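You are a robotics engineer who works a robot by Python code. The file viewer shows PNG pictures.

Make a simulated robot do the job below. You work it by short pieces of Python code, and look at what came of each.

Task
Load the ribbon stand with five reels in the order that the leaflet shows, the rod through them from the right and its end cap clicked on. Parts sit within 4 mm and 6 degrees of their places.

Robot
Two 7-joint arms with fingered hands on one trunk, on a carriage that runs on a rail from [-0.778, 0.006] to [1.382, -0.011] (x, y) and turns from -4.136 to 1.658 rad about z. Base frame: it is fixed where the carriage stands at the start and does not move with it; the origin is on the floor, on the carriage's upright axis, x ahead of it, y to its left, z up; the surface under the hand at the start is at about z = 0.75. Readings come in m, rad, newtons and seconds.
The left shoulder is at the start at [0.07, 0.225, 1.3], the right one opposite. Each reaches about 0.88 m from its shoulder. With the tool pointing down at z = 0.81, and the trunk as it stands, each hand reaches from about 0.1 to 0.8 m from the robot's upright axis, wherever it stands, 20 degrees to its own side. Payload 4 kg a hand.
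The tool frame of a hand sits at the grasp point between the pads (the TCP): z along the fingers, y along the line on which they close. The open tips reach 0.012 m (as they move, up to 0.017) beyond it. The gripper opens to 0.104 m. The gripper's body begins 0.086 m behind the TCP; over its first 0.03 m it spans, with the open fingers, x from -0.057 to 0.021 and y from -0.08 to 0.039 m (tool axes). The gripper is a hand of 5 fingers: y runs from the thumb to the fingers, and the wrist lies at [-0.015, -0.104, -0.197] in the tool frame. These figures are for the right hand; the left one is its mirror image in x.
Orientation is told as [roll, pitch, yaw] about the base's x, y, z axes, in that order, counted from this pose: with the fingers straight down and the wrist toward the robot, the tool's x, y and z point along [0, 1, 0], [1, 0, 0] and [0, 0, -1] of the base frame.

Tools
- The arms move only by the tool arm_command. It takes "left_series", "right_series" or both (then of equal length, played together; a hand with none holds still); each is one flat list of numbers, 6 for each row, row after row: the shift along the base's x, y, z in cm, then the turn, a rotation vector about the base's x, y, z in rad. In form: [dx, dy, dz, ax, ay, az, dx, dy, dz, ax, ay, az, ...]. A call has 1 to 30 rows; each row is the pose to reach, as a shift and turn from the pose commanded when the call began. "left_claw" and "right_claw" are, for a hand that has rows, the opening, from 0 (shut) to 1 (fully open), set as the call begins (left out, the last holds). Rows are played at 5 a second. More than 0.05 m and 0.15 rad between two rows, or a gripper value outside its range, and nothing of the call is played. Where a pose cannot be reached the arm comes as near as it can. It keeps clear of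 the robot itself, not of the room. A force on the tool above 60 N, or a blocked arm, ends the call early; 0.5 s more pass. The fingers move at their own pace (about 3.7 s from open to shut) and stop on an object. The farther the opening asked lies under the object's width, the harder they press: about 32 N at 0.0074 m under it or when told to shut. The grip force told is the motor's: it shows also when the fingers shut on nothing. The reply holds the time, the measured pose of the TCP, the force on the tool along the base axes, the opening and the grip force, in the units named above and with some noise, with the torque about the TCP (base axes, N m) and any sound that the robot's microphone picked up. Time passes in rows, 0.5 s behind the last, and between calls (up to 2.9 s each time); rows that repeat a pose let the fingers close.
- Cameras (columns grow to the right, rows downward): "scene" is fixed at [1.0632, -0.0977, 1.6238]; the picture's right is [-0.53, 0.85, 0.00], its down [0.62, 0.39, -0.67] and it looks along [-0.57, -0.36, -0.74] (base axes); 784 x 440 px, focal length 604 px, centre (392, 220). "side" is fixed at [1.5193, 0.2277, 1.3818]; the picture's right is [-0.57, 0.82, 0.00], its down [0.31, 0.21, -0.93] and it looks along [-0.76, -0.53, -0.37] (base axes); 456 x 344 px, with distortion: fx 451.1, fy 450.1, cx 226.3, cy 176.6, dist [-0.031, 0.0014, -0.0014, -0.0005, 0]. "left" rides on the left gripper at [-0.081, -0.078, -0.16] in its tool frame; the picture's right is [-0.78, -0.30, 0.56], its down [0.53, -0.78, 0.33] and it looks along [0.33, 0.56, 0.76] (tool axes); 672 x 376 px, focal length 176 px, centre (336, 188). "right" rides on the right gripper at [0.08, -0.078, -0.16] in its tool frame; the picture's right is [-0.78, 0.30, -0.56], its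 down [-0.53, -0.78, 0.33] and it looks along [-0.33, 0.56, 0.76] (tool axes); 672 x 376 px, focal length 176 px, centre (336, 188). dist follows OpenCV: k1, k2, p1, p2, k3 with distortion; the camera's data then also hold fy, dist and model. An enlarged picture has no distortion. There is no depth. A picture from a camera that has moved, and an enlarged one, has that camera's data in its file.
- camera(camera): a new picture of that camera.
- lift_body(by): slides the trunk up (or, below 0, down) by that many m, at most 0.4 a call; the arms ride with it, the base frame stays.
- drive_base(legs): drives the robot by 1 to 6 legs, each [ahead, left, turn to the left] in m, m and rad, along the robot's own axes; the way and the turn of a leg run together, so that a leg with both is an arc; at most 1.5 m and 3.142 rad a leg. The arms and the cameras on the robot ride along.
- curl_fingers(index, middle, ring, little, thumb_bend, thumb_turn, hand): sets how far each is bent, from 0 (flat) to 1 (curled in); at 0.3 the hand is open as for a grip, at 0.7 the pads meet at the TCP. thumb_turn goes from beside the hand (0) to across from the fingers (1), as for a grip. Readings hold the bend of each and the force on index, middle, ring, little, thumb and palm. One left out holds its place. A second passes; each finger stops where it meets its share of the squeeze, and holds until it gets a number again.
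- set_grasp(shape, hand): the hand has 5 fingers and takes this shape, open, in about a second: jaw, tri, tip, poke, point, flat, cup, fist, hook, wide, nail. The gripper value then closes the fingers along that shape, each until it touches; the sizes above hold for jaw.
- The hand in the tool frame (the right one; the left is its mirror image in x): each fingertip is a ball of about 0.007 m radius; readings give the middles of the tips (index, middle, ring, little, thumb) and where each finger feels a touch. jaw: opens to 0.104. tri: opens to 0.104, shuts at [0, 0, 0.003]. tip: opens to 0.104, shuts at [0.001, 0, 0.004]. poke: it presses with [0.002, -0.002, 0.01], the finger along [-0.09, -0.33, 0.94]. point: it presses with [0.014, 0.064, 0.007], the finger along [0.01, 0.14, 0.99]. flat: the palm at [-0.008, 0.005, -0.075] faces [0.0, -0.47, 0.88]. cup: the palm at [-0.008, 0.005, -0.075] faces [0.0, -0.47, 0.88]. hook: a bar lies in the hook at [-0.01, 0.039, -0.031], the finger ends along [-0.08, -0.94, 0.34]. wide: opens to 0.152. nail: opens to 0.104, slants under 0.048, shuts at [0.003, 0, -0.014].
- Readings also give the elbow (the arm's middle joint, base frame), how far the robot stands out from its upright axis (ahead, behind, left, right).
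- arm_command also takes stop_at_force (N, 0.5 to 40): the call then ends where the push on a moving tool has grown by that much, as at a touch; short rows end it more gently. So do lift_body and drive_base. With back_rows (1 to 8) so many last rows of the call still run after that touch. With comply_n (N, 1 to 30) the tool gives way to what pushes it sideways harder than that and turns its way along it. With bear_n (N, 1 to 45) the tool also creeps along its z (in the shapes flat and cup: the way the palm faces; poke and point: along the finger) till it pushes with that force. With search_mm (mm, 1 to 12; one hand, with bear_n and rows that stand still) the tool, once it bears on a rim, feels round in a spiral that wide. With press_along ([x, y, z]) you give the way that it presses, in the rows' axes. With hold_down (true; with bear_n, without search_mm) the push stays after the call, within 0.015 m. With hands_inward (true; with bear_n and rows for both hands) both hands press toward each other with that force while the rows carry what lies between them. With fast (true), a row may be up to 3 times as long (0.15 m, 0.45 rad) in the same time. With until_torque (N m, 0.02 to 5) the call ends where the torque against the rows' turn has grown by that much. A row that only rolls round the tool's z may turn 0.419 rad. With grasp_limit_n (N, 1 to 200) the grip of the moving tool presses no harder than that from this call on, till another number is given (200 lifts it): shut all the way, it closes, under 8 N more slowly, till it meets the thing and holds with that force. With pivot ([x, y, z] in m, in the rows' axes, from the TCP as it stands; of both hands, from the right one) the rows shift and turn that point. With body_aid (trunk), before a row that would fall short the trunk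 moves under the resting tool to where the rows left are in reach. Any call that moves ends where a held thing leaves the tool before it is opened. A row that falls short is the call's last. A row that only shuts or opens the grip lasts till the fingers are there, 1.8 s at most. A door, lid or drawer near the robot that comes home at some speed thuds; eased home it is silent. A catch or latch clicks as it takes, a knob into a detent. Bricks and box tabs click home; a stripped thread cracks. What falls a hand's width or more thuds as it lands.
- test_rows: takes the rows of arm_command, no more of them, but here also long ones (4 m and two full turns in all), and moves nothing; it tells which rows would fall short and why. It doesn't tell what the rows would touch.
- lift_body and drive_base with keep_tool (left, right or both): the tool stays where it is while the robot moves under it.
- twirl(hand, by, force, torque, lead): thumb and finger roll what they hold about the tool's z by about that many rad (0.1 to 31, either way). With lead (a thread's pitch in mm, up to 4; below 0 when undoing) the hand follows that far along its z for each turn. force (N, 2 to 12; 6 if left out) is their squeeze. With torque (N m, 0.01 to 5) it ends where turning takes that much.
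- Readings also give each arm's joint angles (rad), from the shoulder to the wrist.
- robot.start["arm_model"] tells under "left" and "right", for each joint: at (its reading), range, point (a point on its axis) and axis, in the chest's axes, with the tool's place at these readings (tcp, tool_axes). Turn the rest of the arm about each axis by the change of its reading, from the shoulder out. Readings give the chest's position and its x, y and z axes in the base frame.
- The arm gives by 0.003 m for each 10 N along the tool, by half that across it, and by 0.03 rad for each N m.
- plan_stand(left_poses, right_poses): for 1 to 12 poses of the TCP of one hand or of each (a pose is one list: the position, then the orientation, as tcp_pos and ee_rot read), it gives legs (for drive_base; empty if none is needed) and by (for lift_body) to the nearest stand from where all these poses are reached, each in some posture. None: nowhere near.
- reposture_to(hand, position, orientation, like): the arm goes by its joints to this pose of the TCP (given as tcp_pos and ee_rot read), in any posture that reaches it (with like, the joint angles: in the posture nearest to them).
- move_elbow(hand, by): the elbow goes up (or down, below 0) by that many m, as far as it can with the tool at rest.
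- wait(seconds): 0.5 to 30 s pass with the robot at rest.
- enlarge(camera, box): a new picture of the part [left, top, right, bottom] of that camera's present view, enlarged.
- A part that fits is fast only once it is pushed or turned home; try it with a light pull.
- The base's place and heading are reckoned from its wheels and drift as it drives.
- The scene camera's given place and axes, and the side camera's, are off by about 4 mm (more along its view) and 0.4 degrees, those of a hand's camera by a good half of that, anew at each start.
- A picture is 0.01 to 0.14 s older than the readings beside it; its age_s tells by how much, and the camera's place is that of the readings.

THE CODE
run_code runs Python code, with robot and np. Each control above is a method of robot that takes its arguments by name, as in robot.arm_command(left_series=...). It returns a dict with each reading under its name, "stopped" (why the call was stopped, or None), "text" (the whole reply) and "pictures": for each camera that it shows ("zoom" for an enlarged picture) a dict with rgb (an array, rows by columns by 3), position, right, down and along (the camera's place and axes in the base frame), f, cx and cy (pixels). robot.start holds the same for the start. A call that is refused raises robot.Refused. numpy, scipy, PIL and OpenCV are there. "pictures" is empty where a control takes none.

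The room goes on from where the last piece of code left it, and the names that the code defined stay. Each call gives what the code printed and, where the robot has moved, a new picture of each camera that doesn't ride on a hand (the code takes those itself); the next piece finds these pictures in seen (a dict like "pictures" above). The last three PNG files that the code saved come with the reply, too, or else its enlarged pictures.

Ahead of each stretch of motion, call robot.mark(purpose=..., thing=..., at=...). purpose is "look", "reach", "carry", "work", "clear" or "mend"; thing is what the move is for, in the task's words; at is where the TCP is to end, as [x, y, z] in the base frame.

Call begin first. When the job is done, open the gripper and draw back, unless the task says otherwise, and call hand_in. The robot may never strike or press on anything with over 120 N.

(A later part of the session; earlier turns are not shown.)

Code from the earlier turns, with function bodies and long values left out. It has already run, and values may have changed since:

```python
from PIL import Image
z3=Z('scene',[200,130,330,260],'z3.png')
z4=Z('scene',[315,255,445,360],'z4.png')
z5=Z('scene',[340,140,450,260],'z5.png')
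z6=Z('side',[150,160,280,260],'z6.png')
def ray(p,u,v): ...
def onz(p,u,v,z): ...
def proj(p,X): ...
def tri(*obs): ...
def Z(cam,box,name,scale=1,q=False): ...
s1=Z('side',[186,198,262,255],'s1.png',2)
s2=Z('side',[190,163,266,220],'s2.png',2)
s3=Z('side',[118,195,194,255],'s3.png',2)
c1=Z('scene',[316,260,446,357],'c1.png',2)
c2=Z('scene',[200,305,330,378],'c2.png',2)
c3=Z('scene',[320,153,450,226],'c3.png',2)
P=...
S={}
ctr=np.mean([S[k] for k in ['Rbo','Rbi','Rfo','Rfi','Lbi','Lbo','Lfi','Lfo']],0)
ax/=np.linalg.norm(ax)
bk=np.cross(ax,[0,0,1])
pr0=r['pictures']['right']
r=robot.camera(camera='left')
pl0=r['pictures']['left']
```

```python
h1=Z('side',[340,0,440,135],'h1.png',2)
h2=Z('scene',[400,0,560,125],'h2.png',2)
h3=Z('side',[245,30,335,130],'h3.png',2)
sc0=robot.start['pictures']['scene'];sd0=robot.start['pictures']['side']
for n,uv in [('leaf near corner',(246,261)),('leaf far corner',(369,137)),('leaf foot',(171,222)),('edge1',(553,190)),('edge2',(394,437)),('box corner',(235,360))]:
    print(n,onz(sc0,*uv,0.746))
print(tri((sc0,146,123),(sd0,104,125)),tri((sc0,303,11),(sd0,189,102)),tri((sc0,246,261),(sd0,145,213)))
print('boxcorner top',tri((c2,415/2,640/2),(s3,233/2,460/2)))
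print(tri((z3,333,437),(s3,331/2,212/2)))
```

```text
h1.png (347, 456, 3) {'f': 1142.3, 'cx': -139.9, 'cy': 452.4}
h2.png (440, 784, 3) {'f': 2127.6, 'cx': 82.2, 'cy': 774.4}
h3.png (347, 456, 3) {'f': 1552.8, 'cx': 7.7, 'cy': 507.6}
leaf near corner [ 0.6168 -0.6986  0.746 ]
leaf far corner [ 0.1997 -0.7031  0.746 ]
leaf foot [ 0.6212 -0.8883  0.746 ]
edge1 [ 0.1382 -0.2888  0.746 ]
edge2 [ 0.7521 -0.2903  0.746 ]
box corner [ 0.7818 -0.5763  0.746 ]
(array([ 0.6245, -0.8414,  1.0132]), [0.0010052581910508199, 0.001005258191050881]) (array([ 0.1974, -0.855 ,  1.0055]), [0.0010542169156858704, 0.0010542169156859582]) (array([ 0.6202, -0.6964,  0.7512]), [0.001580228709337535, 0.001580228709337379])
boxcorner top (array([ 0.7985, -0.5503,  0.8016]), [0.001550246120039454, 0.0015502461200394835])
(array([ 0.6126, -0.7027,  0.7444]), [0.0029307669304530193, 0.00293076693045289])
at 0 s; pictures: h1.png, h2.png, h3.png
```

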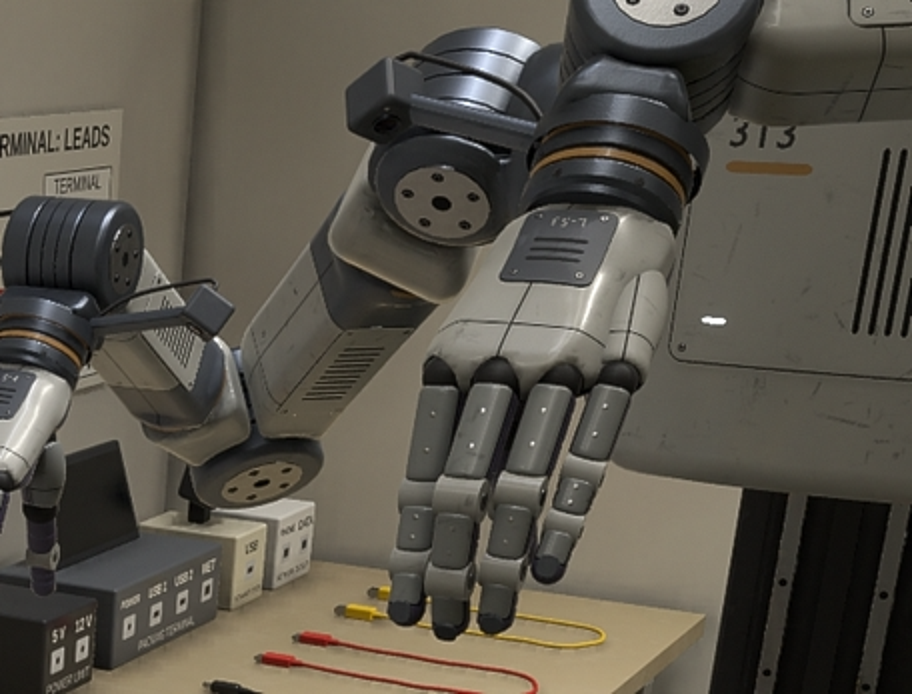

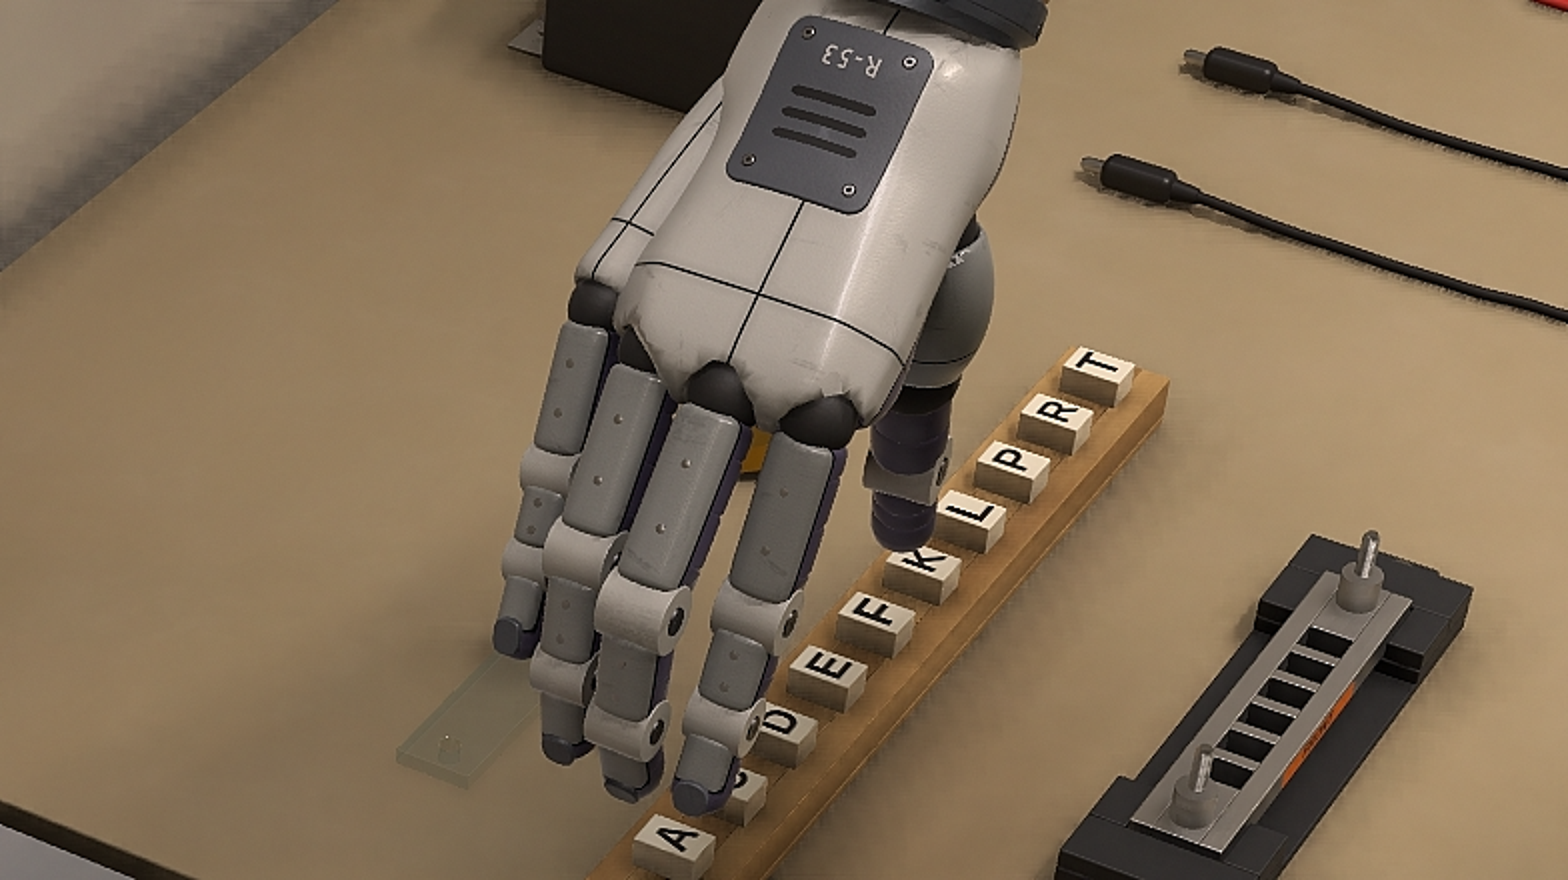

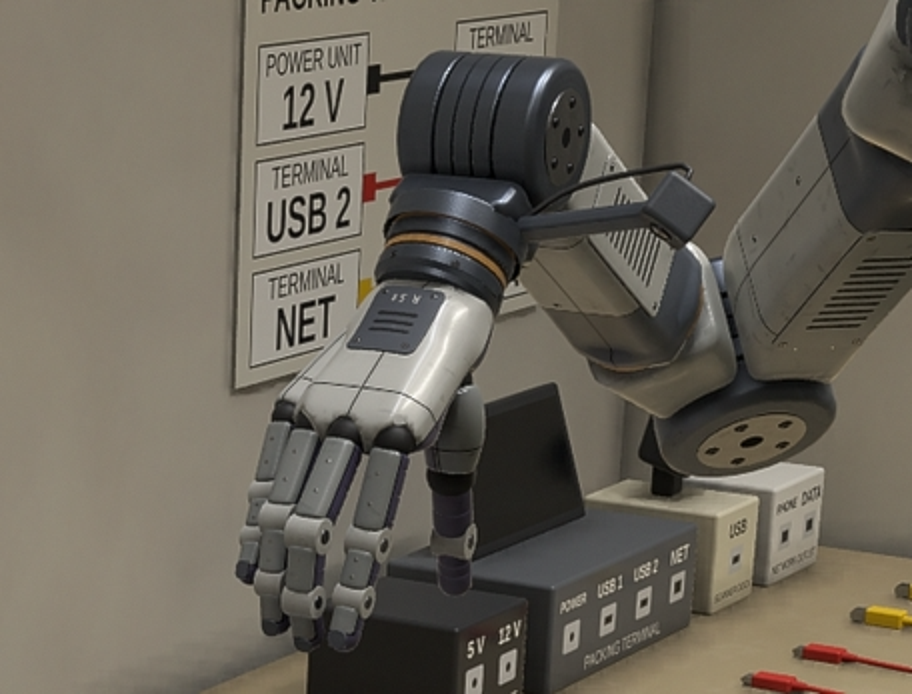

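```python
from scipy.spatial.transform import Rotation as Rot, Slerp
from PIL import ImageDraw
R0=np.array([[0,1,0],[1,0,0],[0,0,-1.]]).T
def Rof(e): return Rot.from_euler('xyz',e).as_matrix()@R0
def eof(R): return Rot.from_matrix(R@R0.T).as_euler('xyz')
def pose(r,h): return np.array(r[h+'_tcp_pos']),Rof(r[h+'_ee_rot'])
def tipsW(r,h):
    p,R=pose(r,h); return p+np.array(r[h+'_fingertips'])@R.T
st=robot.start
p,R=pose(st,'right')
H={'itip':((703,790),(346,636)),'iDIP':((728,720),(353,601)),'iPIP':((762,616),(367,541)),'iMCP':((820,420),(394,440)),
'mtip':((635,778),(311,638)),'mDIP':((630,728),(304,603)),'mPIP':((645,612),(308,533)),'mMCP':((720,392),(344,432)),'rtip':((572,740),(277,621)),'ltip':((520,635),(249,570)),'lMCP':((593,302),(283,411)),
'ttip':((903,520),(455,579)),'tIP':((908,468),(454,541)),'tMCP':((918,385),(451,480)),'tbase':((940,280),(455,410))}
for k,(a,b) in H.items():
    X,e=tri((h2,a[0]/2,a[1]/2),(h3,b[0]/2,b[1]/2));print(k,np.round(1000*R.T@(X-p),1),round(e[0]*1000,1))
def overlay(pic,name,pts=(),balls=(),lines=(),scale=2,col=(255,0,255)):
    im=Image.fromarray(pic['rgb']);im=im.resize((im.width*scale,im.height*scale),Image.BICUBIC);d=ImageDraw.Draw(im)
    for X in pts:
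        u,v=proj(pic,X)[0]*scale;d.line([u-5,v,u+5,v],fill=col);d.line([u,v-5,u,v+5],fill=col)
    for X,rad in balls:
        u,v=proj(pic,X)[0]*scale;rr=scale*rad*pic['f']/((np.array(X)-pic['position'])@pic['along']);
        if rr>0:d.ellipse([u-rr,v-rr,u+rr,v+rr],outline=(0,255,0))
    for L in lines:
        uv=proj(pic,L)*scale;d.line([tuple(x) for x in uv],fill=(0,255,255))
    im.save(name)
B=[(t,.007) for t in tipsW(st,'right')]
overlay(h2,'a.png',balls=B);overlay(h3,'b.png',balls=B)
hz=Z('right',[270,140,440,310],'c.png');overlay(hz,'c.png',balls=B)
```

```text
itip [ 7.6 55.5  5.8] 1.2
iDIP [ 7.3 47.7 -8.5] 0.2
iPIP [ 10.4  42.9 -34.8] 0.2
iMCP [ 12.1  26.7 -76.7] 0.9
mtip [-9.5 55.9  9.1] 1.0
mDIP [-10.2  61.1  -7.9] 0.5
mPIP [ -9.5  60.9 -39.2] 0.4
mMCP [-10.1  31.3 -78.5] 0.8
rtip [-25.2  58.6   3.1] 0.7
ltip [-42.4  54.8 -16.9] 0.6
lMCP [-48.3  18.8 -81.6] 0.8
ttip [ -0.6 -65.5   5.9] 1.0
tIP [  1.8 -57.4 -14.2] 1.1
tMCP [  6.4 -42.8 -46.1] 0.6
tbase [ 11.9 -32.  -80.5] 0.6
c.png (376, 672, 3) {'f': 389.6, 'cx': 294.0, 'cy': 106.2}
at 0 s; pictures: a.png, b.png, c.png
```

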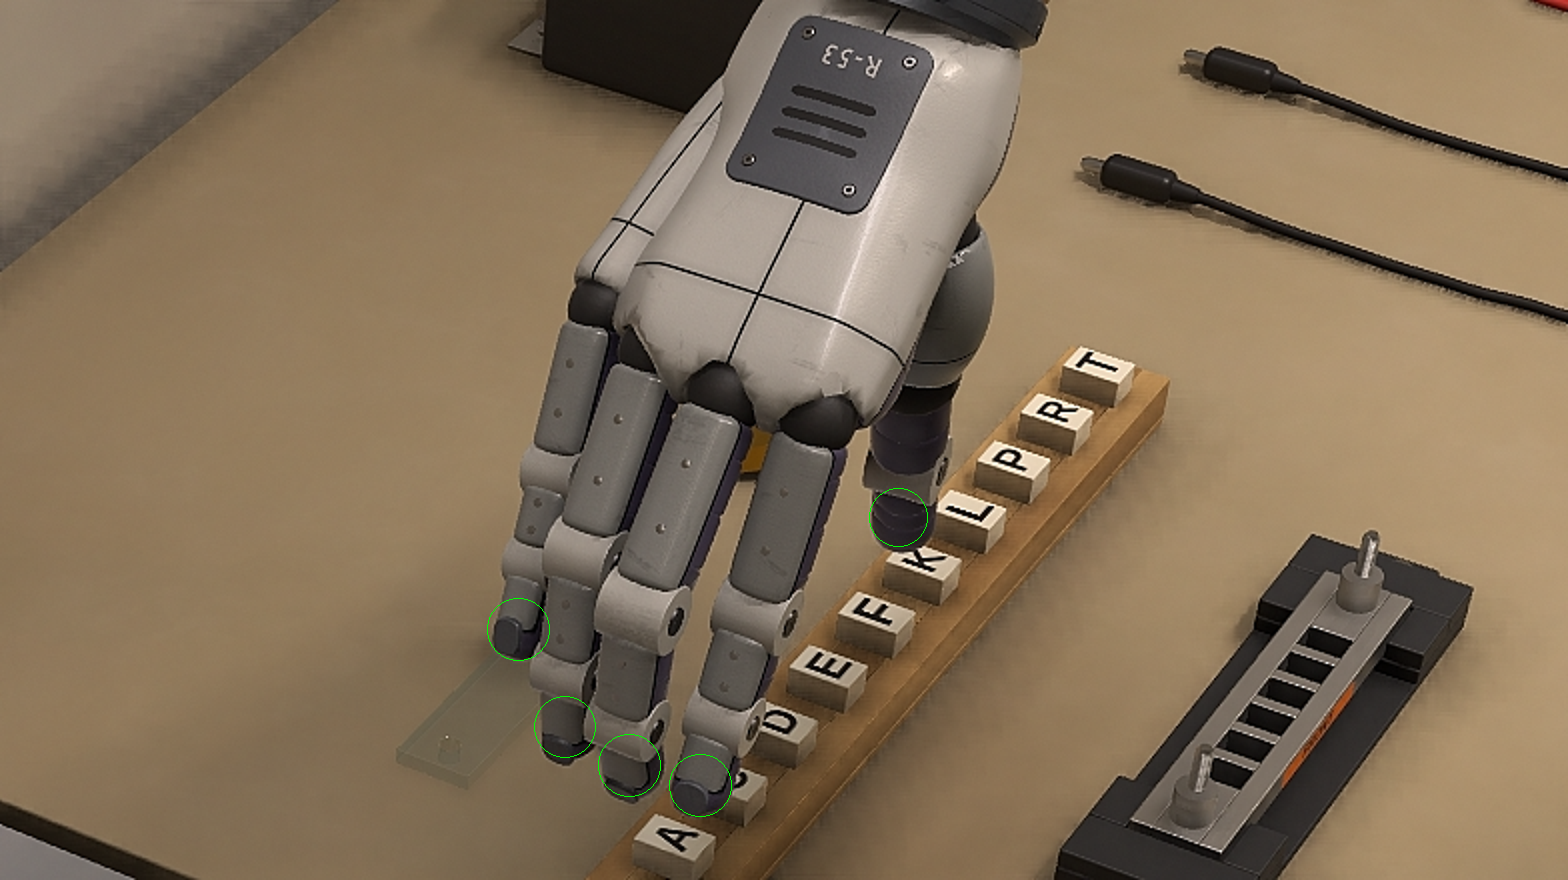

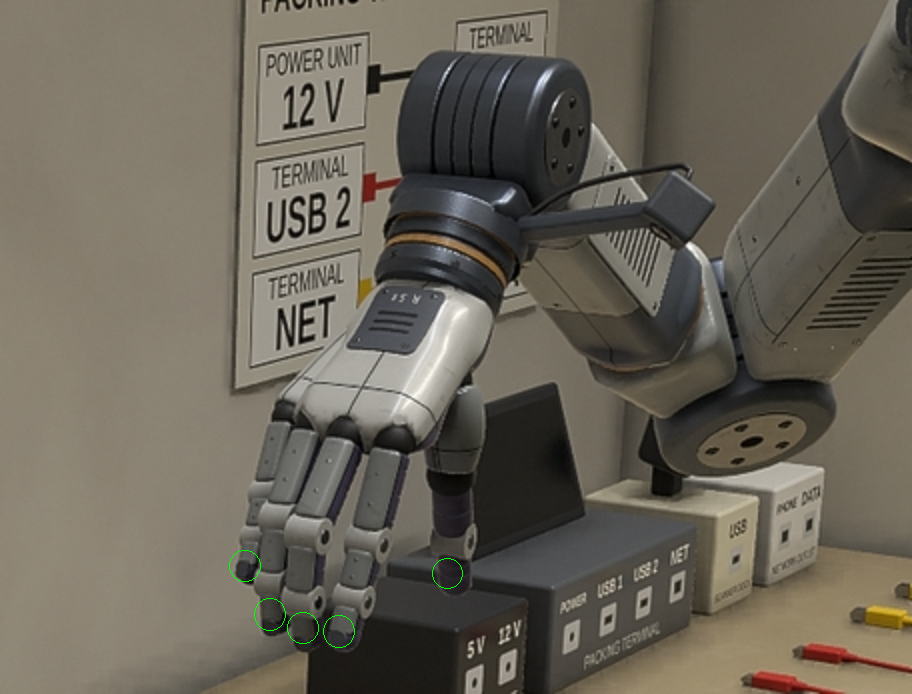

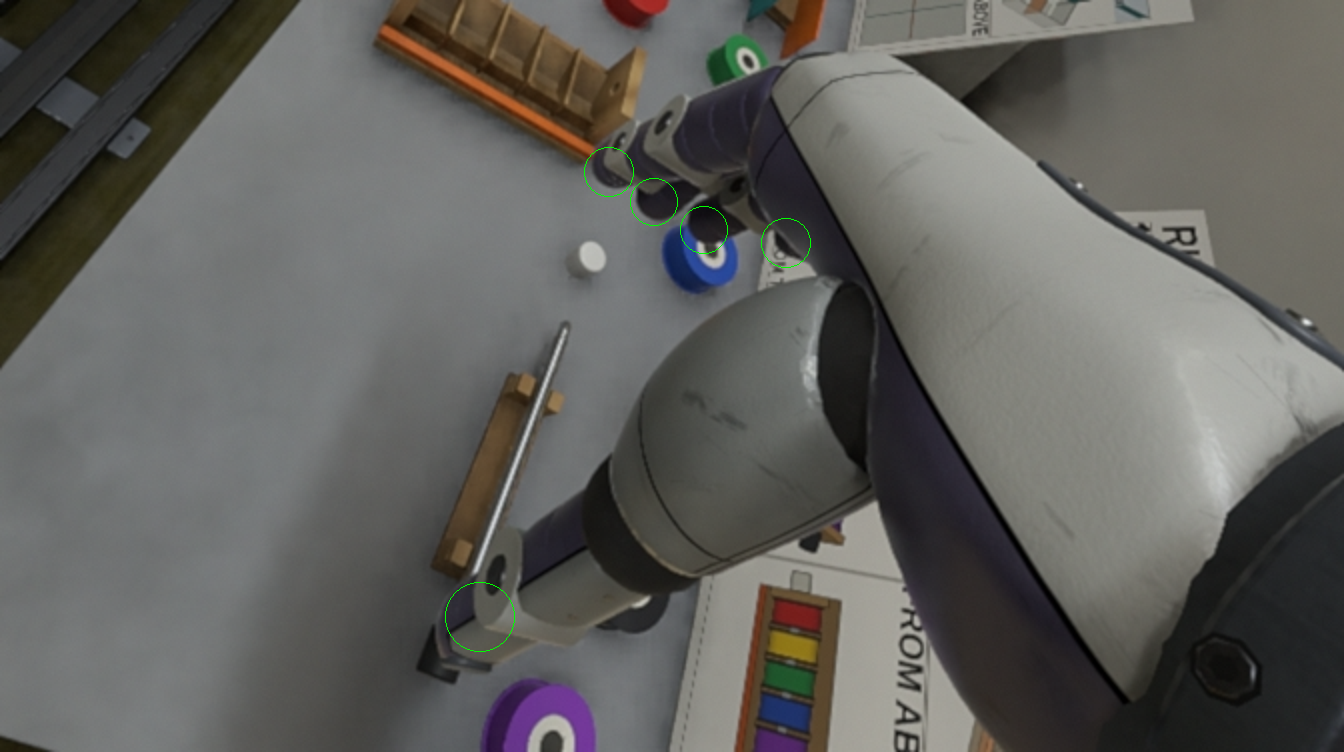

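```python
from scipy.optimize import least_squares
AM=st['arm_model']
def rotm(a,t):
    K=np.array([[0,-a[2],a[1]],[a[2],0,-a[0]],[-a[1],a[0],0]]);return np.eye(3)+np.sin(t)*K+(1-np.cos(t))*K@K
AMn={h:dict(at=np.array(m['at']),rng=np.array(m['range']),pt=np.array(m['point']),ax=np.array(m['axis'])/np.linalg.norm(m['axis'],axis=1)[:,None],tcp=np.array(m['tcp']),R=np.array(m['tool_axes']).T) for h,m in AM.items()}
def fk(h,q):
    m=AMn[h];R=np.eye(3);t=np.zeros(3);pts=[];axs=[]
    for i in range(7):
        pts.append(R@m['pt'][i]+t);axs.append(R@m['ax'][i])
        Ri=rotm(m['ax'][i],q[i]-m['at'][i]);t=t+R@(m['pt'][i]-Ri@m['pt'][i]);R=R@Ri
    return R@m['tcp']+t,R@m['R'],np.array(pts),np.array(axs)
def logR(R): return Rot.from_matrix(R).as_rotvec()
def ik(h,p,R,q0,it=60):
    m=AMn[h];q=np.array(q0,float);mid=m['rng'].mean(1);hw=(m['rng'][:,1]-m['rng'][:,0])/2
    for k in range(it):
        pp,RR,pts,axs=fk(h,q);e=np.r_[p-pp,0.3*logR(R@RR.T)]
        J=np.vstack([np.cross(axs,pp-pts).T,0.3*axs.T]);Ji=J.T@np.linalg.inv(J@J.T+1e-4*np.eye(6))
        g=-((q-mid)/hw)**5*0.3 if k<it-8 else np.zeros(7)
        dq=Ji@e+(np.eye(7)-Ji@J)@g;s=np.abs(dq).max()
        if s>0.3:dq*=0.3/s
        q=np.clip(q+dq,m['rng'][:,0],m['rng'][:,1])
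    pp,RR,pts,axs=fk(h,q)
    return q,np.linalg.norm(np.r_[p-pp,0.3*logR(R@RR.T)]),np.min(hw-np.abs(q-mid)),pts
def Rz(a): return rotm([0,0,1],a)
def Rt(yaw,tilt,lean=0): return Rz(np.radians(yaw))@R0@rotm([1,0,0],np.radians(lean))@rotm([0,1,0],-np.radians(tilt))
off=np.array([.003,-.001,.004])
Oc=np.array([0.5847,-0.4211,0.789]);O=Oc+off;SY=7.12
reelc={'red':[.7306,-.4934],'green':[.7421,-.6154],'yellow':[.3956,-.6407],'black':[.2958,-.6342],'blue':[.5376,-.6279],'purple':[.2031,-.6088]}
reel={k:np.array([v[0]+off[0],v[1]+off[1],.7625]) for k,v in reelc.items()}
bay={'red':.062,'yellow':.031,'green':0,'blue':-.031,'purple':-.062}
KR=[('pk red',reel['red'],Rt(25,45)),('pl red',O+ax*bay['red'],Rt(SY,-45)),('pk yel',reel['yellow'],Rt(7,45)),('pl yel',O+ax*bay['yellow'],Rt(SY,-45)),
('pk grnA',reel['green'],Rt(25,45)),('pl grnA',O,Rt(SY,-45)),('pk blu',reel['blue'],Rt(-85,-40)),('pl blu',O+ax*bay['blue'],Rt(SY,50)),('pk pur',reel['purple'],Rt(-70,-40)),('pl pur',O+ax*bay['purple'],Rt(SY,50)),
('pk rod',np.array([.31,-.535,.775]),Rt(-90,0)),('rod0',O-ax*.2,Rt(SY,0)),('rod1',O-ax*.11,Rt(SY,0)),('push',O-ax*.11,Rt(SY,-30))]
KL=[('park',np.array([.62,-.12,1.0]),Rt(-60,0)),('pk cap',np.array([.479,-.539,.765]),Rt(-90,0)),('cap',O+ax*.1,rotm(bk,np.radians(-90))@Rt(SY+30,0))]
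def evalstand(x,hd,dz,verbose=False):
    out=[]
    for h,K in(('right',KR),('left',KL)):
        q=AMn[h]['at'];Rb=Rz(np.radians(hd));c=np.array([x,0,1.3+dz]);w=9
        for n,p,R in K:
            q,e,mg,pts=ik(h,Rb.T@(p-c),Rb.T@R,q,40)
            if verbose:print(h,n,np.round(q,2),round(e,4),round(mg,2),'elbow',Rb@pts[3]+c,'wrist',Rb@pts[5]+c)
            w=min(w,mg if e<.002 else -e)
        out.append(round(float(w),2))
    return out
import time;t0=time.time()
for hd in(-20,-45,-70,-90):
    for x in(.2,.3,.4,.5,.6):
        print(hd,x,[evalstand(x,hd,dz) for dz in(0,-.1)])
print(time.time()-t0)
```

```text
-20 0.2 [[0.14, -0.35], [-0.09, -0.18]]
-20 0.3 [[0.07, -0.26], [0.03, -0.24]]
-20 0.4 [[0.08, -0.32], [-0.02, -0.3]]
-20 0.5 [[-0.02, -0.41], [0.1, -0.37]]
-20 0.6 [[-0.94, -0.49], [-0.04, -0.45]]
-45 0.2 [[-1.47, -0.01], [-0.02, -0.04]]
-45 0.3 [[0.39, -0.11], [0.1, -0.16]]
-45 0.4 [[0.53, -0.13], [-0.22, -0.19]]
-45 0.5 [[-0.01, -0.18], [-0.17, -0.18]]
-45 0.6 [[-0.04, -0.37], [0.17, -0.32]]
-70 0.2 [[-0.18, -0.13], [-1.22, -0.5]]
-70 0.3 [[-1.32, -0.6], [-1.38, -0.31]]
-70 0.4 [[-1.38, -0.22], [0.4, -0.36]]
-70 0.5 [[0.48, -0.08], [0.41, -0.14]]
-70 0.6 [[-0.91, -0.14], [0.29, -0.11]]
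-90 0.2 [[-1.39, -0.06], [-1.71, -0.12]]
-90 0.3 [[-0.28, -0.75], [-1.15, -0.2]]
-90 0.4 [[-1.41, -0.19], [-1.3, -0.3]]
-90 0.5 [[-1.37, -0.1], [-0.02, -0.15]]
-90 0.6 [[-0.71, -0.07], [0.09, -0.1]]
5.965561151504517
at 0 s; pictures: none, as the robot has not moved
```

```python
for a in [(.4,-45,0),(.5,-70,0),(.45,-60,.04)]:
    print(a);evalstand(*a,verbose=True)
r=robot.plan_stand(right_poses=[list(map(float,np.r_[p,eof(R)])) for n,p,R in KR[:12]],left_poses=[list(map(float,np.r_[p,eof(R)])) for n,p,R in KL[1:]])
print(r['text'])
```

```text
(0.4, -45, 0)
right pk red [ 0.27  0.38 -0.75  1.4   0.17 -0.42 -0.67] 0.0 0.78 elbow [ 0.2809 -0.3595  0.9949] wrist [ 0.5845 -0.4217  0.9126]
right pl red [ 0.25  0.62 -0.66  1.39  1.71 -1.15 -0.61] 0.0 0.86 elbow [ 0.218  -0.4015  1.0288] wrist [ 0.495  -0.5225  0.9219]
right pk yel [-0.32  0.9  -0.28  1.54  0.57 -0.06 -0.75] 0.0 0.84 elbow [ 0.0697 -0.361   1.0901] wrist [ 0.2792 -0.5265  0.9126]
right pl yel [ 0.32  0.61 -0.66  1.28  1.74 -1.2  -0.67] 0.0 0.81 elbow [ 0.2332 -0.4123  1.0331] wrist [ 0.4988 -0.5532  0.9219]
right pk grnA [ 0.57  0.44 -0.91  1.01  0.92 -0.23 -1.2 ] 0.0 0.84 elbow [ 0.3265 -0.4273  1.0415] wrist [ 0.596  -0.5437  0.9126]
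right pl grnA [ 0.37  0.57 -0.62  1.16  1.74 -1.27 -0.72] 0.0 0.73 elbow [ 0.2523 -0.4183  1.0344] wrist [ 0.5027 -0.584   0.9219]
right pk blu [-0.07  0.42 -0.01  1.43  0.52 -0.45  0.83] 0.0 0.82 elbow [ 0.1911 -0.3033  0.9883] wrist [ 0.3937 -0.5369  0.904 ]
right pl blu [-0.14  0.53 -0.68  1.86 -0.59 -0.69  0.02] 0.0 0.65 elbow [ 0.1582 -0.3035  1.0009] wrist [ 0.4704 -0.3254  0.9313]
right pk pur [-0.42  1.26 -0.69  1.09  0.61  0.71  1.52] 0.0 0.73 elbow [ 0.0404 -0.4113  1.1885] wrist [ 0.0404 -0.5589  0.904 ]
right pl pur [-0.21  0.36 -0.41  1.82 -0.37 -0.55 -0.39] 0.0 0.7 elbow [ 0.1752 -0.2526  0.9826] wrist [ 0.4742 -0.3562  0.9313]
right pk rod [-0.5   0.16  0.38  1.98 -0.05 -1.    0.62] 0.0 0.53 elbow [ 0.1444 -0.1488  0.9982] wrist [ 0.295  -0.4306  0.9723]
right rod0 [ 0.52  0.61 -0.57  1.11  1.31 -0.96 -0.98] 0.0 1.01 elbow [ 0.2686 -0.4506  1.0614] wrist [ 0.5107 -0.6484  0.9903]
right rod1 [ 0.33  0.71 -0.63  1.49  1.16 -0.87 -0.67] 0.0 1.02 elbow [ 0.2129 -0.4302  1.0533] wrist [ 0.4996 -0.5591  0.9903]
right push [ 0.55  0.56 -0.6   0.95  1.62 -1.26 -0.9 ] 0.0 0.74 elbow [ 0.2885 -0.4485  1.0583] wrist [ 0.5115 -0.655   0.9563]
left park [ 1.77  0.09 -2.35  2.51 -2.61  1.67 -0.57] 0.1327 0.0 elbow [ 0.8568 -0.1171  1.3549] wrist [ 0.5981 -0.0932  1.1671]
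left pk cap [ 0.86 -0.4  -1.91  0.59 -2.53  0.62 -2.23] 0.1172 0.0 elbow [ 0.6637 -0.158   1.0966] wrist [ 0.5695 -0.4145  0.929 ]
left cap [-0.56 -0.4  -0.33  1.29 -2.82 -0.5  -1.94] 0.0184 0.0 elbow [0.4056 0.1161 1.0267] wrist [ 0.4593 -0.1264  0.8241]
(0.5, -70, 0)
right pk red [ 0.46  0.27 -1.1   1.3   0.56 -0.36 -1.05] 0.0 0.67 elbow [ 0.2973 -0.3142  1.0061] wrist [ 0.5845 -0.4217  0.9126]
right pl red [ 0.54  0.43 -1.01  1.21  1.73 -1.31 -0.74] 0.0 0.7 elbow [ 0.2516 -0.3464  1.034 ] wrist [ 0.495  -0.5225  0.9219]
right pk yel [ 0.15  0.68 -0.48  1.32  1.59 -0.43 -2.08] 0.0 0.93 elbow [ 0.1367 -0.2673  1.0363] wrist [ 0.2792 -0.5265  0.9126]
right pl yel [ 0.58  0.37 -0.94  1.07  1.7  -1.39 -0.8 ] 0.0 0.62 elbow [ 0.2749 -0.354   1.0356] wrist [ 0.4988 -0.5532  0.9219]
right pk grnA [ 0.68  0.11 -0.99  0.78  1.48 -0.37 -2.01] 0.0 0.51 elbow [ 0.3693 -0.3574  1.0418] wrist [ 0.596  -0.5438  0.9126]
right pl grnA [ 0.67  0.32 -0.98  0.9   1.76 -1.42 -0.88] 0.0 0.59 elbow [ 0.2979 -0.3727  1.0493] wrist [ 0.5027 -0.584   0.9219]
right pk blu [ 0.34  0.51 -0.69  1.22  0.81 -0.34  0.75] 0.0 0.92 elbow [ 0.2053 -0.3052  1.0206] wrist [ 0.3937 -0.5369  0.904 ]
right pl blu [ 0.17  0.59 -1.07  1.8  -0.41 -0.55 -0.08] 0.0 0.71 elbow [ 0.1681 -0.2574  1.0137] wrist [ 0.4704 -0.3254  0.9313]
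right pk pur [ 0.62  1.   -1.5   0.68  0.09  0.87  1.9 ] 0.0 0.64 elbow [ 0.0927 -0.3466  1.1384] wrist [ 0.0404 -0.5589  0.904 ]
right pl pur [ 0.39  0.64 -1.28  1.74 -0.44 -0.57  0.14] 0.0 0.77 elbow [ 0.1753 -0.3124  1.0385] wrist [ 0.4742 -0.3562  0.9313]
right pk rod [-0.1   0.88 -0.5   1.82  0.1  -0.94  1.16] 0.0 0.69 elbow [ 0.0702 -0.2268  1.0759] wrist [ 0.295  -0.4306  0.9723]
right rod0 [ 0.86  0.31 -1.04  0.78  1.55 -0.97 -1.24] 0.0 0.71 elbow [ 0.3183 -0.414   1.0942] wrist [ 0.5107 -0.6484  0.9903]
right rod1 [ 0.68  0.49 -1.05  1.29  1.34 -0.91 -0.9 ] 0.0 0.9 elbow [ 0.244  -0.3812  1.0667] wrist [ 0.4995 -0.5591  0.9903]
right push [ 0.86  0.18 -0.92  0.52  1.63 -1.38 -1.16] 0.0 0.48 elbow [ 0.3593 -0.4061  1.0892] wrist [ 0.5115 -0.655   0.9563]
left park [ 1.49 -0.4  -2.19  2.51 -1.97  2.01  0.28] 0.0842 0.0 elbow [ 0.7006 -0.3256  1.2629] wrist [ 0.5449 -0.0618  1.1685]
left pk cap [ 1.03 -0.28 -2.03  0.92 -2.62  0.85 -1.62] 0.0 0.12 elbow [ 0.7226 -0.2821  1.1274] wrist [ 0.494  -0.4346  0.9623]
left cap [ 0.7  -0.35 -2.57  1.21 -2.86  2.01  1.57] 0.0155 0.0 elbow [ 0.681  -0.21    1.0468] wrist [ 0.4491 -0.1424  0.8362]
(0.45, -60, 0.04)
right pk red [ 0.42  0.25 -1.02  1.15  0.38 -0.25 -0.87] 0.0 0.65 elbow [ 0.3039 -0.3319  1.039 ] wrist [ 0.5845 -0.4217  0.9126]
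right pl red [ 0.45  0.44 -0.91  1.11  1.73 -1.22 -0.8 ] 0.0 0.79 elbow [ 0.2527 -0.3661  1.0619] wrist [ 0.495  -0.5225  0.9219]
right pk yel [ 0.4   0.94 -1.22  1.27  1.1   0.17 -1.08] 0.0 1.24 elbow [ 0.1084 -0.3831  1.1429] wrist [ 0.2792 -0.5265  0.9126]
right pl yel [ 0.54  0.41 -0.95  0.97  1.79 -1.25 -0.87] 0.0 0.75 elbow [ 0.2728 -0.3824  1.0719] wrist [ 0.4988 -0.5532  0.9219]
right pk grnA [ 0.62  0.06 -0.71  0.59  1.57 -0.35 -2.31] 0.0 0.46 elbow [ 0.3881 -0.3587  1.0718] wrist [ 0.596  -0.5438  0.9126]
right pl grnA [ 0.57  0.32 -0.81  0.8   1.69 -1.37 -0.94] 0.0 0.64 elbow [ 0.3031 -0.383   1.0721] wrist [ 0.5027 -0.584   0.9219]
right pk blu [ 0.19  0.42 -0.4   1.14  0.77 -0.3   0.62] 0.0 0.82 elbow [ 0.2149 -0.3055  1.0354] wrist [ 0.3937 -0.5369  0.904 ]
right pl blu [-0.04  0.44 -0.79  1.67 -0.55 -0.48 -0.12] 0.0 0.84 elbow [ 0.1762 -0.2403  1.0262] wrist [ 0.4704 -0.3254  0.9313]
right pk pur [ 0.32  1.03 -1.28  0.7   0.25  0.82  1.76] 0.0 0.67 elbow [ 0.0786 -0.371   1.1609] wrist [ 0.0404 -0.5589  0.904 ]
right pl pur [ 0.08  0.49 -0.87  1.62 -0.52 -0.48 -0.03] 0.0 0.89 elbow [ 0.1811 -0.2779  1.0349] wrist [ 0.4742 -0.3562  0.9313]
right pk rod [-0.35  0.44 -0.01  1.77 -0.04 -0.9   0.81] 0.0 0.74 elbow [ 0.1215 -0.1708  1.0442] wrist [ 0.295  -0.4306  0.9723]
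right rod0 [ 0.75  0.35 -0.86  0.74  1.46 -0.92 -1.26] 0.0 0.7 elbow [ 0.3163 -0.4239  1.1111] wrist [ 0.5107 -0.6484  0.9903]
right rod1 [ 0.54  0.51 -0.9   1.23  1.27 -0.84 -0.9 ] 0.0 0.91 elbow [ 0.2415 -0.3947  1.086 ] wrist [ 0.4995 -0.5591  0.9903]
right push [ 0.8   0.21 -0.75  0.4   1.57 -1.32 -1.23] 0.0 0.37 elbow [ 0.3654 -0.4188  1.1165] wrist [ 0.5115 -0.655   0.9563]
left park [ 1.54 -0.32 -2.48  2.51 -2.41  1.91  0.03] 0.0851 0.0 elbow [ 0.7373 -0.2827  1.3129] wrist [ 0.561  -0.0619  1.1616]
left pk cap [ 0.88 -0.4  -2.02  0.59 -2.61  0.63 -1.88] 0.0226 0.0 elbow [ 0.6651 -0.2213  1.1372] wrist [ 0.5091 -0.4347  0.9559]
left cap [ 0.65 -0.35 -2.57  1.08 -2.86  1.86  1.54] 0.0659 0.0 elbow [ 0.6571 -0.1655  1.0788] wrist [ 0.4266 -0.1618  0.8561]
legs: [[0.383, -0.0032, 0.0], [0.0, 0.0, -1.047]]
by: -0.2
at 0 s; pictures: scene, side
```

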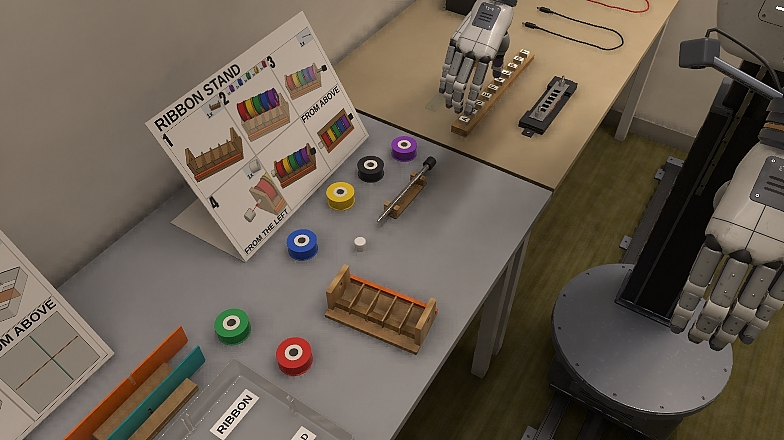

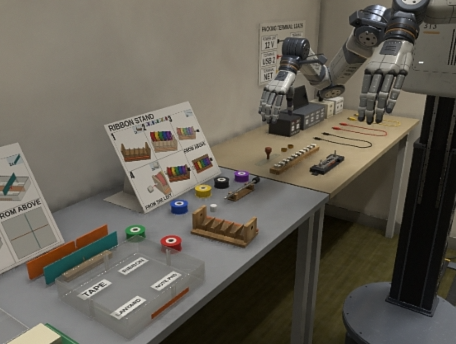

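```python
def RcapL(roll): # tool z along -ax; roll 0: wrist toward +x, 90: wrist above
    z=-ax;y=-(bk*np.cos(np.radians(roll))+np.array([0,0,1])*np.sin(np.radians(roll)));return np.stack([np.cross(y,z),y,z],1)
def iks(h,p,R,x,hd,dz,q0):
    Rb=Rz(np.radians(hd));c=np.array([x,0,1.3+dz])
    q,e,mg,pts=ik(h,Rb.T@(p-c),Rb.T@R,q0,60);return q,round(e,4),round(mg,2),Rb@pts[3]+c,Rb@pts[5]+c
qn=[0.2,.5,.7,1.4,0,-.5,0]
for a in [(.45,-70,0),(.48,-72,0),(.48,-72,-.05),(.52,-80,-.05)]:
    print(a)
    for n,p,R in [('pk-90',np.array([.479,-.539,.765]),Rt(-90,0)),('pk-120',np.array([.479,-.539,.765]),Rt(-120,0))]+[('cap%d'%k,O+ax*.1,RcapL(k)) for k in(0,30,60,90)]+[('park',np.array([.74,-.2,.85]),Rt(-110,0))]:
        print('  ',n,*iks('left',p,R,*a,qn))
    for n,p,R in KR:
        if n in('pk grnA','pk pur','rod0','push'):print('  ',n,*iks('right',p,R,*a,[.3,.5,-.7,1.4,1,-.5,-.5]))
```

```text
(0.45, -70, 0)
   pk-90 [ 0.629  -0.1165 -1.2628  1.0505  0.048  -0.9684  0.9562] 0.0 0.28 [ 0.6995 -0.1989  1.0323] [ 0.494  -0.4346  0.9623]
   pk-120 [ 0.6596 -0.0519 -1.2045  1.0338  0.4899 -0.749   0.1851] 0.0 0.35 [ 0.7241 -0.2015  1.0368] [ 0.5442 -0.4561  0.9623]
   cap0 [-0.4064  0.2441 -0.5224  1.5081 -0.5462  0.6028 -1.1119] 0.0 0.65 [0.7139 0.1444 0.9879] [ 0.6545 -0.1142  0.808 ]
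   cap30 [-0.4345  0.298  -0.6071  1.7125 -1.0646  0.1403 -1.0043] 0.0 0.7 [0.7266 0.1575 0.9952] [ 0.6331 -0.1168  0.8582]
   cap60 [-0.6683 -0.2011 -0.2406  1.8042 -2.4323  0.3852 -0.5892] 0.0 0.2 [0.5519 0.1654 1.0273] [ 0.5897 -0.1222  0.8909]
   cap90 [-0.7489 -0.4014 -0.1687  1.762   0.1662 -0.1962  2.3568] 0.0311 0.0 [0.4899 0.1504 1.0583] [ 0.5511 -0.1141  0.888 ]
   park [-0.5801  0.7665 -0.1858  2.33    0.556  -0.8743 -0.1121] 0.0 0.18 [0.8636 0.2029 1.0822] [ 0.7898 -0.107   1.0473]
   pk grnA [ 0.7451 -0.0918 -0.8804  0.4942  1.5679 -0.3822 -2.2377] 0.0 0.31 [ 0.3876 -0.3504  1.0608] [ 0.596  -0.5438  0.9126]
   pk pur [ 0.1614  0.6023  0.1568  0.8652  1.5891 -1.0917 -0.7051] 0.0 0.83 [ 0.1011 -0.2698  1.0284] [ 0.0404 -0.559   0.904 ]
   rod0 [ 0.8895  0.1334 -0.9076  0.593   1.4111 -0.9984 -1.2795] 0.0 0.53 [ 0.3274 -0.4076  1.096 ] [ 0.5107 -0.6484  0.9903]
   push [ 1.0074 -0.0719 -0.7741  0.0507  1.5057 -1.3664 -1.3442] 0.0038 0.02 [ 0.3989 -0.4053  1.1314] [ 0.5101 -0.6512  0.9583]
(0.48, -72, 0)
   pk-90 [ 0.6373 -0.1492 -1.2887  1.0203  0.0302 -0.9885  1.021 ] 0.0 0.25 [ 0.7121 -0.2114  1.0354] [ 0.4939 -0.4346  0.9623]
   pk-120 [ 0.6626 -0.075  -1.2289  1.0231  0.4396 -0.7539  0.2739] 0.0 0.33 [ 0.7392 -0.2133  1.0379] [ 0.5442 -0.4561  0.9623]
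   cap0 [-0.429   0.2049 -0.5461  1.5044 -0.4885  0.5756 -1.2116] 0.0 0.61 [0.7334 0.1389 0.9882] [ 0.6545 -0.1142  0.808 ]
   cap30 [-0.476   0.2246 -0.5968  1.7032 -1.0349  0.1232 -1.1043] 0.0 0.63 [0.7344 0.1545 0.9956] [ 0.6331 -0.1168  0.8582]
   cap60 [-0.7056 -0.2675 -0.2524  1.7832 -2.436   0.3351 -0.6476] 0.0 0.13 [0.5646 0.161  1.0388] [ 0.5897 -0.1222  0.8909]
   cap90 [-0.7846 -0.4014 -0.1723  1.7328  0.1904 -0.1325  2.2812] 0.0591 0.0 [0.5225 0.157  1.0656] [ 0.5662 -0.1002  0.8794]
   park [-0.6153  0.7164 -0.2337  2.3722  0.4202 -0.8908 -0.036 ] 0.0 0.14 [0.8832 0.1982 1.0768] [ 0.7898 -0.107   1.0473]
   pk grnA [ 0.7161 -0.0254 -0.9434  0.612   1.5419 -0.3925 -2.1584] 0.0 0.38 [ 0.3828 -0.3487  1.0516] [ 0.596  -0.5438  0.9126]
   pk pur [ 0.2484  0.6151  0.1409  0.7388  1.5893 -1.1459 -0.7842] 0.0 0.7 [ 0.1258 -0.2802  1.0373] [ 0.0404 -0.559   0.904 ]
   rod0 [ 0.8737  0.1631 -0.9125  0.642   1.4175 -1.0216 -1.2927] 0.0 0.56 [ 0.3325 -0.4022  1.0923] [ 0.5107 -0.6484  0.9903]
   push [ 0.978  -0.0333 -0.8081  0.1325  1.5205 -1.397  -1.3314] 0.0002 0.1 [ 0.4015 -0.4031  1.1218] [ 0.5114 -0.6548  0.9565]
(0.48, -72, -0.05)
   pk-90 [ 0.6818 -0.1066 -1.2805  1.1923  0.088  -1.1334  1.0003] 0.0 0.29 [ 0.7298 -0.2197  0.9927] [ 0.4939 -0.4346  0.9623]
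   pk-120 [ 0.7037 -0.0284 -1.2207  1.1949  0.4538 -0.8947  0.3209] 0.0 0.37 [ 0.7579 -0.2196  0.9957] [ 0.5442 -0.4561  0.9623]
   cap0 [-0.4865  0.255  -0.5551  1.7194 -0.5686  0.4422 -1.1059] 0.0 0.66 [0.7441 0.1595 0.9489] [ 0.6545 -0.1142  0.808 ]
   cap30 [-0.5823  0.1584 -0.4997  1.8953 -1.9745  0.2226 -0.2452] 0.0 0.56 [0.7048 0.179  0.9587] [ 0.6331 -0.1168  0.8582]
   cap60 [-0.7881 -0.3217 -0.276   1.9622 -2.6252  0.4436 -0.5187] 0.0 0.08 [0.5423 0.1715 1.0101] [ 0.5897 -0.1222  0.8909]
   cap90 [-0.8784 -0.4014 -0.2794  1.9054 -0.1423 -0.227   2.586 ] 0.0556 0.0 [0.5142 0.1761 1.0368] [ 0.557  -0.1003  0.8802]
   park [-0.6079  0.7702 -0.1742  2.5133  0.4627 -1.015   0.0356] 0.001 0.0 [0.8998 0.1938 1.0364] [ 0.79   -0.1072  1.0468]
   pk grnA [ 0.8019  0.1264 -1.1987  0.8939  1.3261 -0.3545 -1.6219] 0.0 0.53 [ 0.3414 -0.3805  1.019 ] [ 0.596  -0.5438  0.9126]
   pk pur [ 0.1402  0.6883  0.1301  0.9905  1.6225 -1.1361 -0.5908] 0.0 0.87 [ 0.0977 -0.2568  0.9944] [ 0.0404 -0.559   0.904 ]
   rod0 [ 0.8978  0.2589 -0.9594  0.8633  1.4122 -1.0728 -1.1171] 0.0 0.66 [ 0.3025 -0.4124  1.0514] [ 0.5107 -0.6484  0.9903]
   push [ 0.9103  0.1854 -0.9742  0.665   1.6576 -1.4036 -1.0088] 0.0 0.59 [ 0.3279 -0.4102  1.0519] [ 0.5115 -0.655   0.9563]
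(0.52, -80, -0.05)
   pk-90 [ 0.6484 -0.064  -1.2219  1.2402  0.025  -1.2056  1.0741] 0.0 0.34 [ 0.7502 -0.2433  0.9846] [ 0.4939 -0.4346  0.9623]
   pk-120 [ 0.6544  0.0261 -1.1547  1.2692  0.3458 -0.9514  0.4319] 0.0 0.43 [ 0.7815 -0.2418  0.9849] [ 0.5442 -0.4561  0.9623]
   cap0 [-0.5714  0.1738 -0.5206  1.7216 -0.4016  0.4348 -1.3486] 0.0 0.58 [0.7728 0.1435 0.9575] [ 0.6545 -0.1142  0.808 ]
   cap30 [-0.2776  0.4744 -1.0311  1.8909 -1.3427 -0.4601 -0.5448] 0.0 0.62 [0.8785 0.0685 0.9487] [ 0.6331 -0.1168  0.8582]
   cap60 [-0.8632 -0.4014 -0.2695  1.9438 -2.6068  0.3183 -0.5825] 0.0066 0.0 [0.5792 0.1665 1.0333] [ 0.5925 -0.1194  0.889 ]
   cap90 [-0.9511 -0.4014 -0.2279  1.8875  0.0162 -0.1099  2.3742] 0.1085 0.0 [0.5767 0.1846 1.0534] [ 0.589  -0.0754  0.8664]
   park [-0.8231  0.5646 -0.1105  2.5133  0.2803 -1.0119  0.0085] 0.0424 0.0 [0.8966 0.1964 1.0393] [ 0.7967 -0.1078  1.0241]
   pk grnA [ 0.7894  0.027  -1.1548  0.8253  1.4438 -0.4337 -1.8634] 0.0 0.43 [ 0.3625 -0.3499  1.016 ] [ 0.596  -0.5438  0.9126]
   pk pur [ 0.42    0.6459 -0.0572  0.7442  1.6025 -1.2051 -0.7079] 0.0 0.71 [ 0.1324 -0.2706  1.0096] [ 0.0404 -0.559   0.904 ]
   rod0 [ 0.9547  0.129  -1.0027  0.7164  1.4535 -1.1087 -1.2478] 0.0 0.53 [ 0.3331 -0.3915  1.0626] [ 0.5107 -0.6484  0.9903]
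   push [ 0.9809  0.0229 -1.0028  0.4444  1.6386 -1.4672 -1.1513] 0.0 0.41 [ 0.3696 -0.3908  1.0696] [ 0.5115 -0.655   0.9563]
at 0 s; pictures: none, as the robot has not moved
```

```python
last=dict(st)
def L(x): return [float(v) for v in x]
def show(r,h=None,full=False):
    global last
    last=r
    if full: print(r['text']);return
    print('t',r['time'],'stopped',r['stopped'],[l for l in r['text'].split('\n') if ':' not in l or any(w in l.lower() for w in('sound','heard','click','thud','touch'))])
    for hh in ([h] if h else ['left','right']):
        print(' ',hh,{k[len(hh)+1:]:v for k,v in r.items() if k.startswith(hh+'_') and k[len(hh)+1:] not in('shape','elbow')})
pp=np.array([.24,.14,.84]);RR=Rt(-50,0,-25)
q,e,mg,el,wr=iks('left',pp,RR,0,0,0,qn);print(q,e,mg,el,wr)
q0=np.array(st['left_joint angles'])
for s in np.linspace(0,1,6): print(fk('left',q0+(q-q0)*s)[0]+[0,0,1.3])
robot.mark(purpose='clear',thing='left arm, down to the side for the drive',at=L(pp))
r=robot.reposture_to(hand='left',position=L(pp),orientation=L(eof(RR)),like=L(q));show(r,'left')
robot.mark(purpose='reach',thing='red reel',at=[0.2,-0.43,1.03])
r=robot.drive_base(legs=[[0.46,-0.0036,0],[0,0,-1.134]]);show(r,full=True)
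```

```text
[-0.7101  0.9319 -0.4481  2.1923  0.7464 -0.0507 -0.4587] 0.0 0.32 [-0.0531  0.4927  1.1292] [0.1371 0.286  0.9747]
[ 0.624  -0.0305  1.1673]
[ 0.4497 -0.1244  1.0733]
[ 0.404  -0.1248  1.111 ]
[ 0.441  -0.036   1.0661]
[0.3987 0.0731 0.9331]
[0.24 0.14 0.84]
t 5.5 stopped None []
  left {'tcp_pos': [0.2404, 0.1405, 0.8415], 'ee_rot': [0.0, -0.438, -0.871], 'force': [-0.1, 0.4, 0.8], 'moment': [-0.02, 0.03, 0.02], 'width': 0.1036, 'grip_force': 0.0, 'bend': [0.3, 0.3, 0.3, 0.3, 0.3, 0.97], 'finger forces': [0.0, 0.0, 0.0, 0.1, 0.1, 0.1], 'fingertips': [[-0.0062, 0.0574, 0.0029], [0.011, 0.0597, 0.0047], [0.0284, 0.0602, -0.0004], [0.0428, 0.0571, -0.019], [0.0003, -0.0586, 0.0016]], 'joint angles': [-0.705, 0.935, -0.459, 2.19, 0.613, -0.044, -0.325]}
time: 11.1
left_tcp_pos: [0.6787, -0.1651, 0.8408]
left_ee_rot: [0.001, -0.438, -2.019]
left_force: [-0.6, 0.1, -0.5]
left_moment: [0.0, 0.02, 0.0]
left_width: 0.1036
left_grip_force: 0.0
left_shape: jaw
left_bend: [0.3, 0.3, 0.3, 0.3, 0.3, 0.97]
left_finger forces: [0.0, 0.0, 0.0, 0.0, 0.0, 0.0]
left_fingertips: [[-0.0062, 0.0574, 0.0029], [0.011, 0.0597, 0.0047], [0.0284, 0.0602, -0.0004], [0.0428, 0.0571, -0.019], [0.0003, -0.0586, 0.0016]]
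left_joint angles: [-0.703, 0.937, -0.459, 2.19, 0.613, -0.042, -0.325]
left_elbow: [0.8792, 0.2461, 1.1296]
right_tcp_pos: [0.1904, -0.4361, 1.0327]
right_ee_rot: [0.0, -0.003, -1.148]
right_force: [-0.5, -0.4, 0.0]
right_moment: [-0.01, 0.02, -0.01]
right_width: 0.1038
right_grip_force: 0.1
right_shape: jaw
right_bend: [0.3, 0.3, 0.3, 0.3, 0.3, 0.97]
right_finger forces: [0.1, 0.0, 0.0, 0.0, 0.1, 0.1]
right_fingertips: [[0.0068, 0.0582, 0.0033], [-0.0106, 0.0594, 0.0039], [-0.0279, 0.0591, 0.0003], [-0.0428, 0.0564, -0.0191], [-0.0005, -0.0591, 0.0017]]
right_joint angles: [-0.719, 0.56, 0.958, 2.51, 1.059, -1.428, 0.021]
right_elbow: [0.0275, -0.0799, 1.0807]
trunk travel left (down, up): [-0.796, 0.144]
robot x, y, heading: [0.4542, -0.0008, -1.145]
stands out: [0.597, 0.723, 1.097, 1.369]
chest position: [0.4538, -0.0041, 1.3009]
chest axes: [[0.4122, -0.9111, 0.0], [0.9111, 0.4122, -0.0001], [0.0001, 0.0, 1.0]]
at 11 s; pictures: scene, side
```

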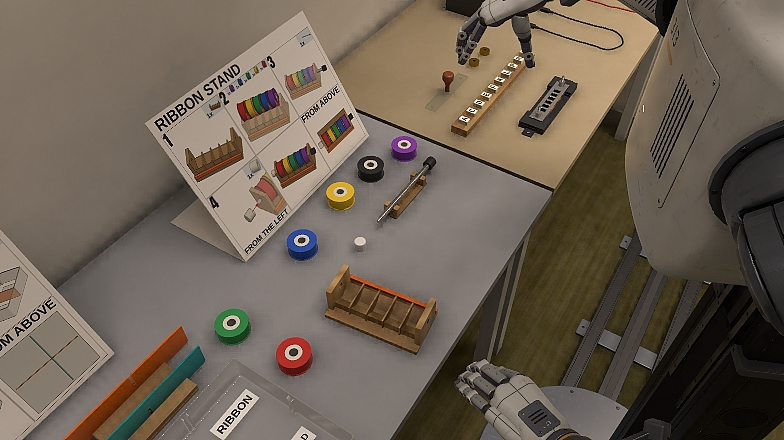

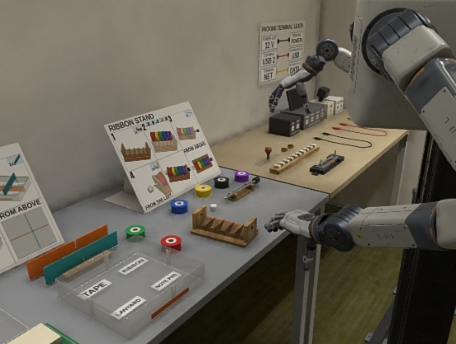

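```python
r=robot.set_grasp(shape='tri',hand='right');show(r,'right')
def Zat(cam,X,half,name=None,scale=2):
    base={'scene':sc0,'side':sd0}.get(cam)
    if base is None: base=robot.camera(camera=cam)['pictures'][cam]
    u,v=proj(base,X)[0];H,W=base['rgb'].shape[:2];hv=half*H/W
    u=min(max(u,half),W-half);v=min(max(v,hv),H-hv)
    p=robot.enlarge(camera=cam,box=L([u-half,v-hv,u+half,v+hv]))['pictures']['zoom']
    if name: Image.fromarray(p['rgb']).resize((p['rgb'].shape[1]*scale,p['rgb'].shape[0]*scale),Image.BICUBIC).save(name)
    return p
p,R=pose(r,'right');B=[(t-off,.007) for t in tipsW(r,'right')]
a=Zat('scene',p+[0,0,.04],66);overlay(a,'a.png',balls=B)
b=Zat('side',p+[0,0,.05],40);overlay(b,'b.png',balls=B)
c=robot.camera(camera='right')['pictures']['right']
marks=[S[k]+off for k in ['Rbo','Rbi','Rfo','Rfi','Lbi','Lbo','Lfi','Lfo']]+[v+[0,0,.0125] for v in reel.values()]
overlay(c,'c.png',pts=marks)
```

```text
t 12.0 stopped None []
  right {'tcp_pos': [0.1901, -0.436, 1.0327], 'ee_rot': [0.0, -0.003, -1.148], 'force': [0.6, 0.7, -0.3], 'moment': [-0.01, -0.01, 0.03], 'width': 0.1022, 'grip_force': 0.2, 'bend': [0.31, 0.3, 0.94, 0.93, 0.3, 0.97], 'finger forces': [0.0, 0.0, 0.0, 0.1, 0.0, 0.1], 'fingertips': [[0.0082, 0.0576, 0.0029], [-0.0102, 0.0586, 0.0025], [-0.0234, -0.0067, -0.0527], [-0.0367, -0.0087, -0.0564], [-0.0005, -0.0591, 0.0017]], 'joint angles': [-0.719, 0.562, 0.958, 2.51, 1.059, -1.429, 0.021]}
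at 12 s; pictures: scene, side, a.png, b.png, c.png
```

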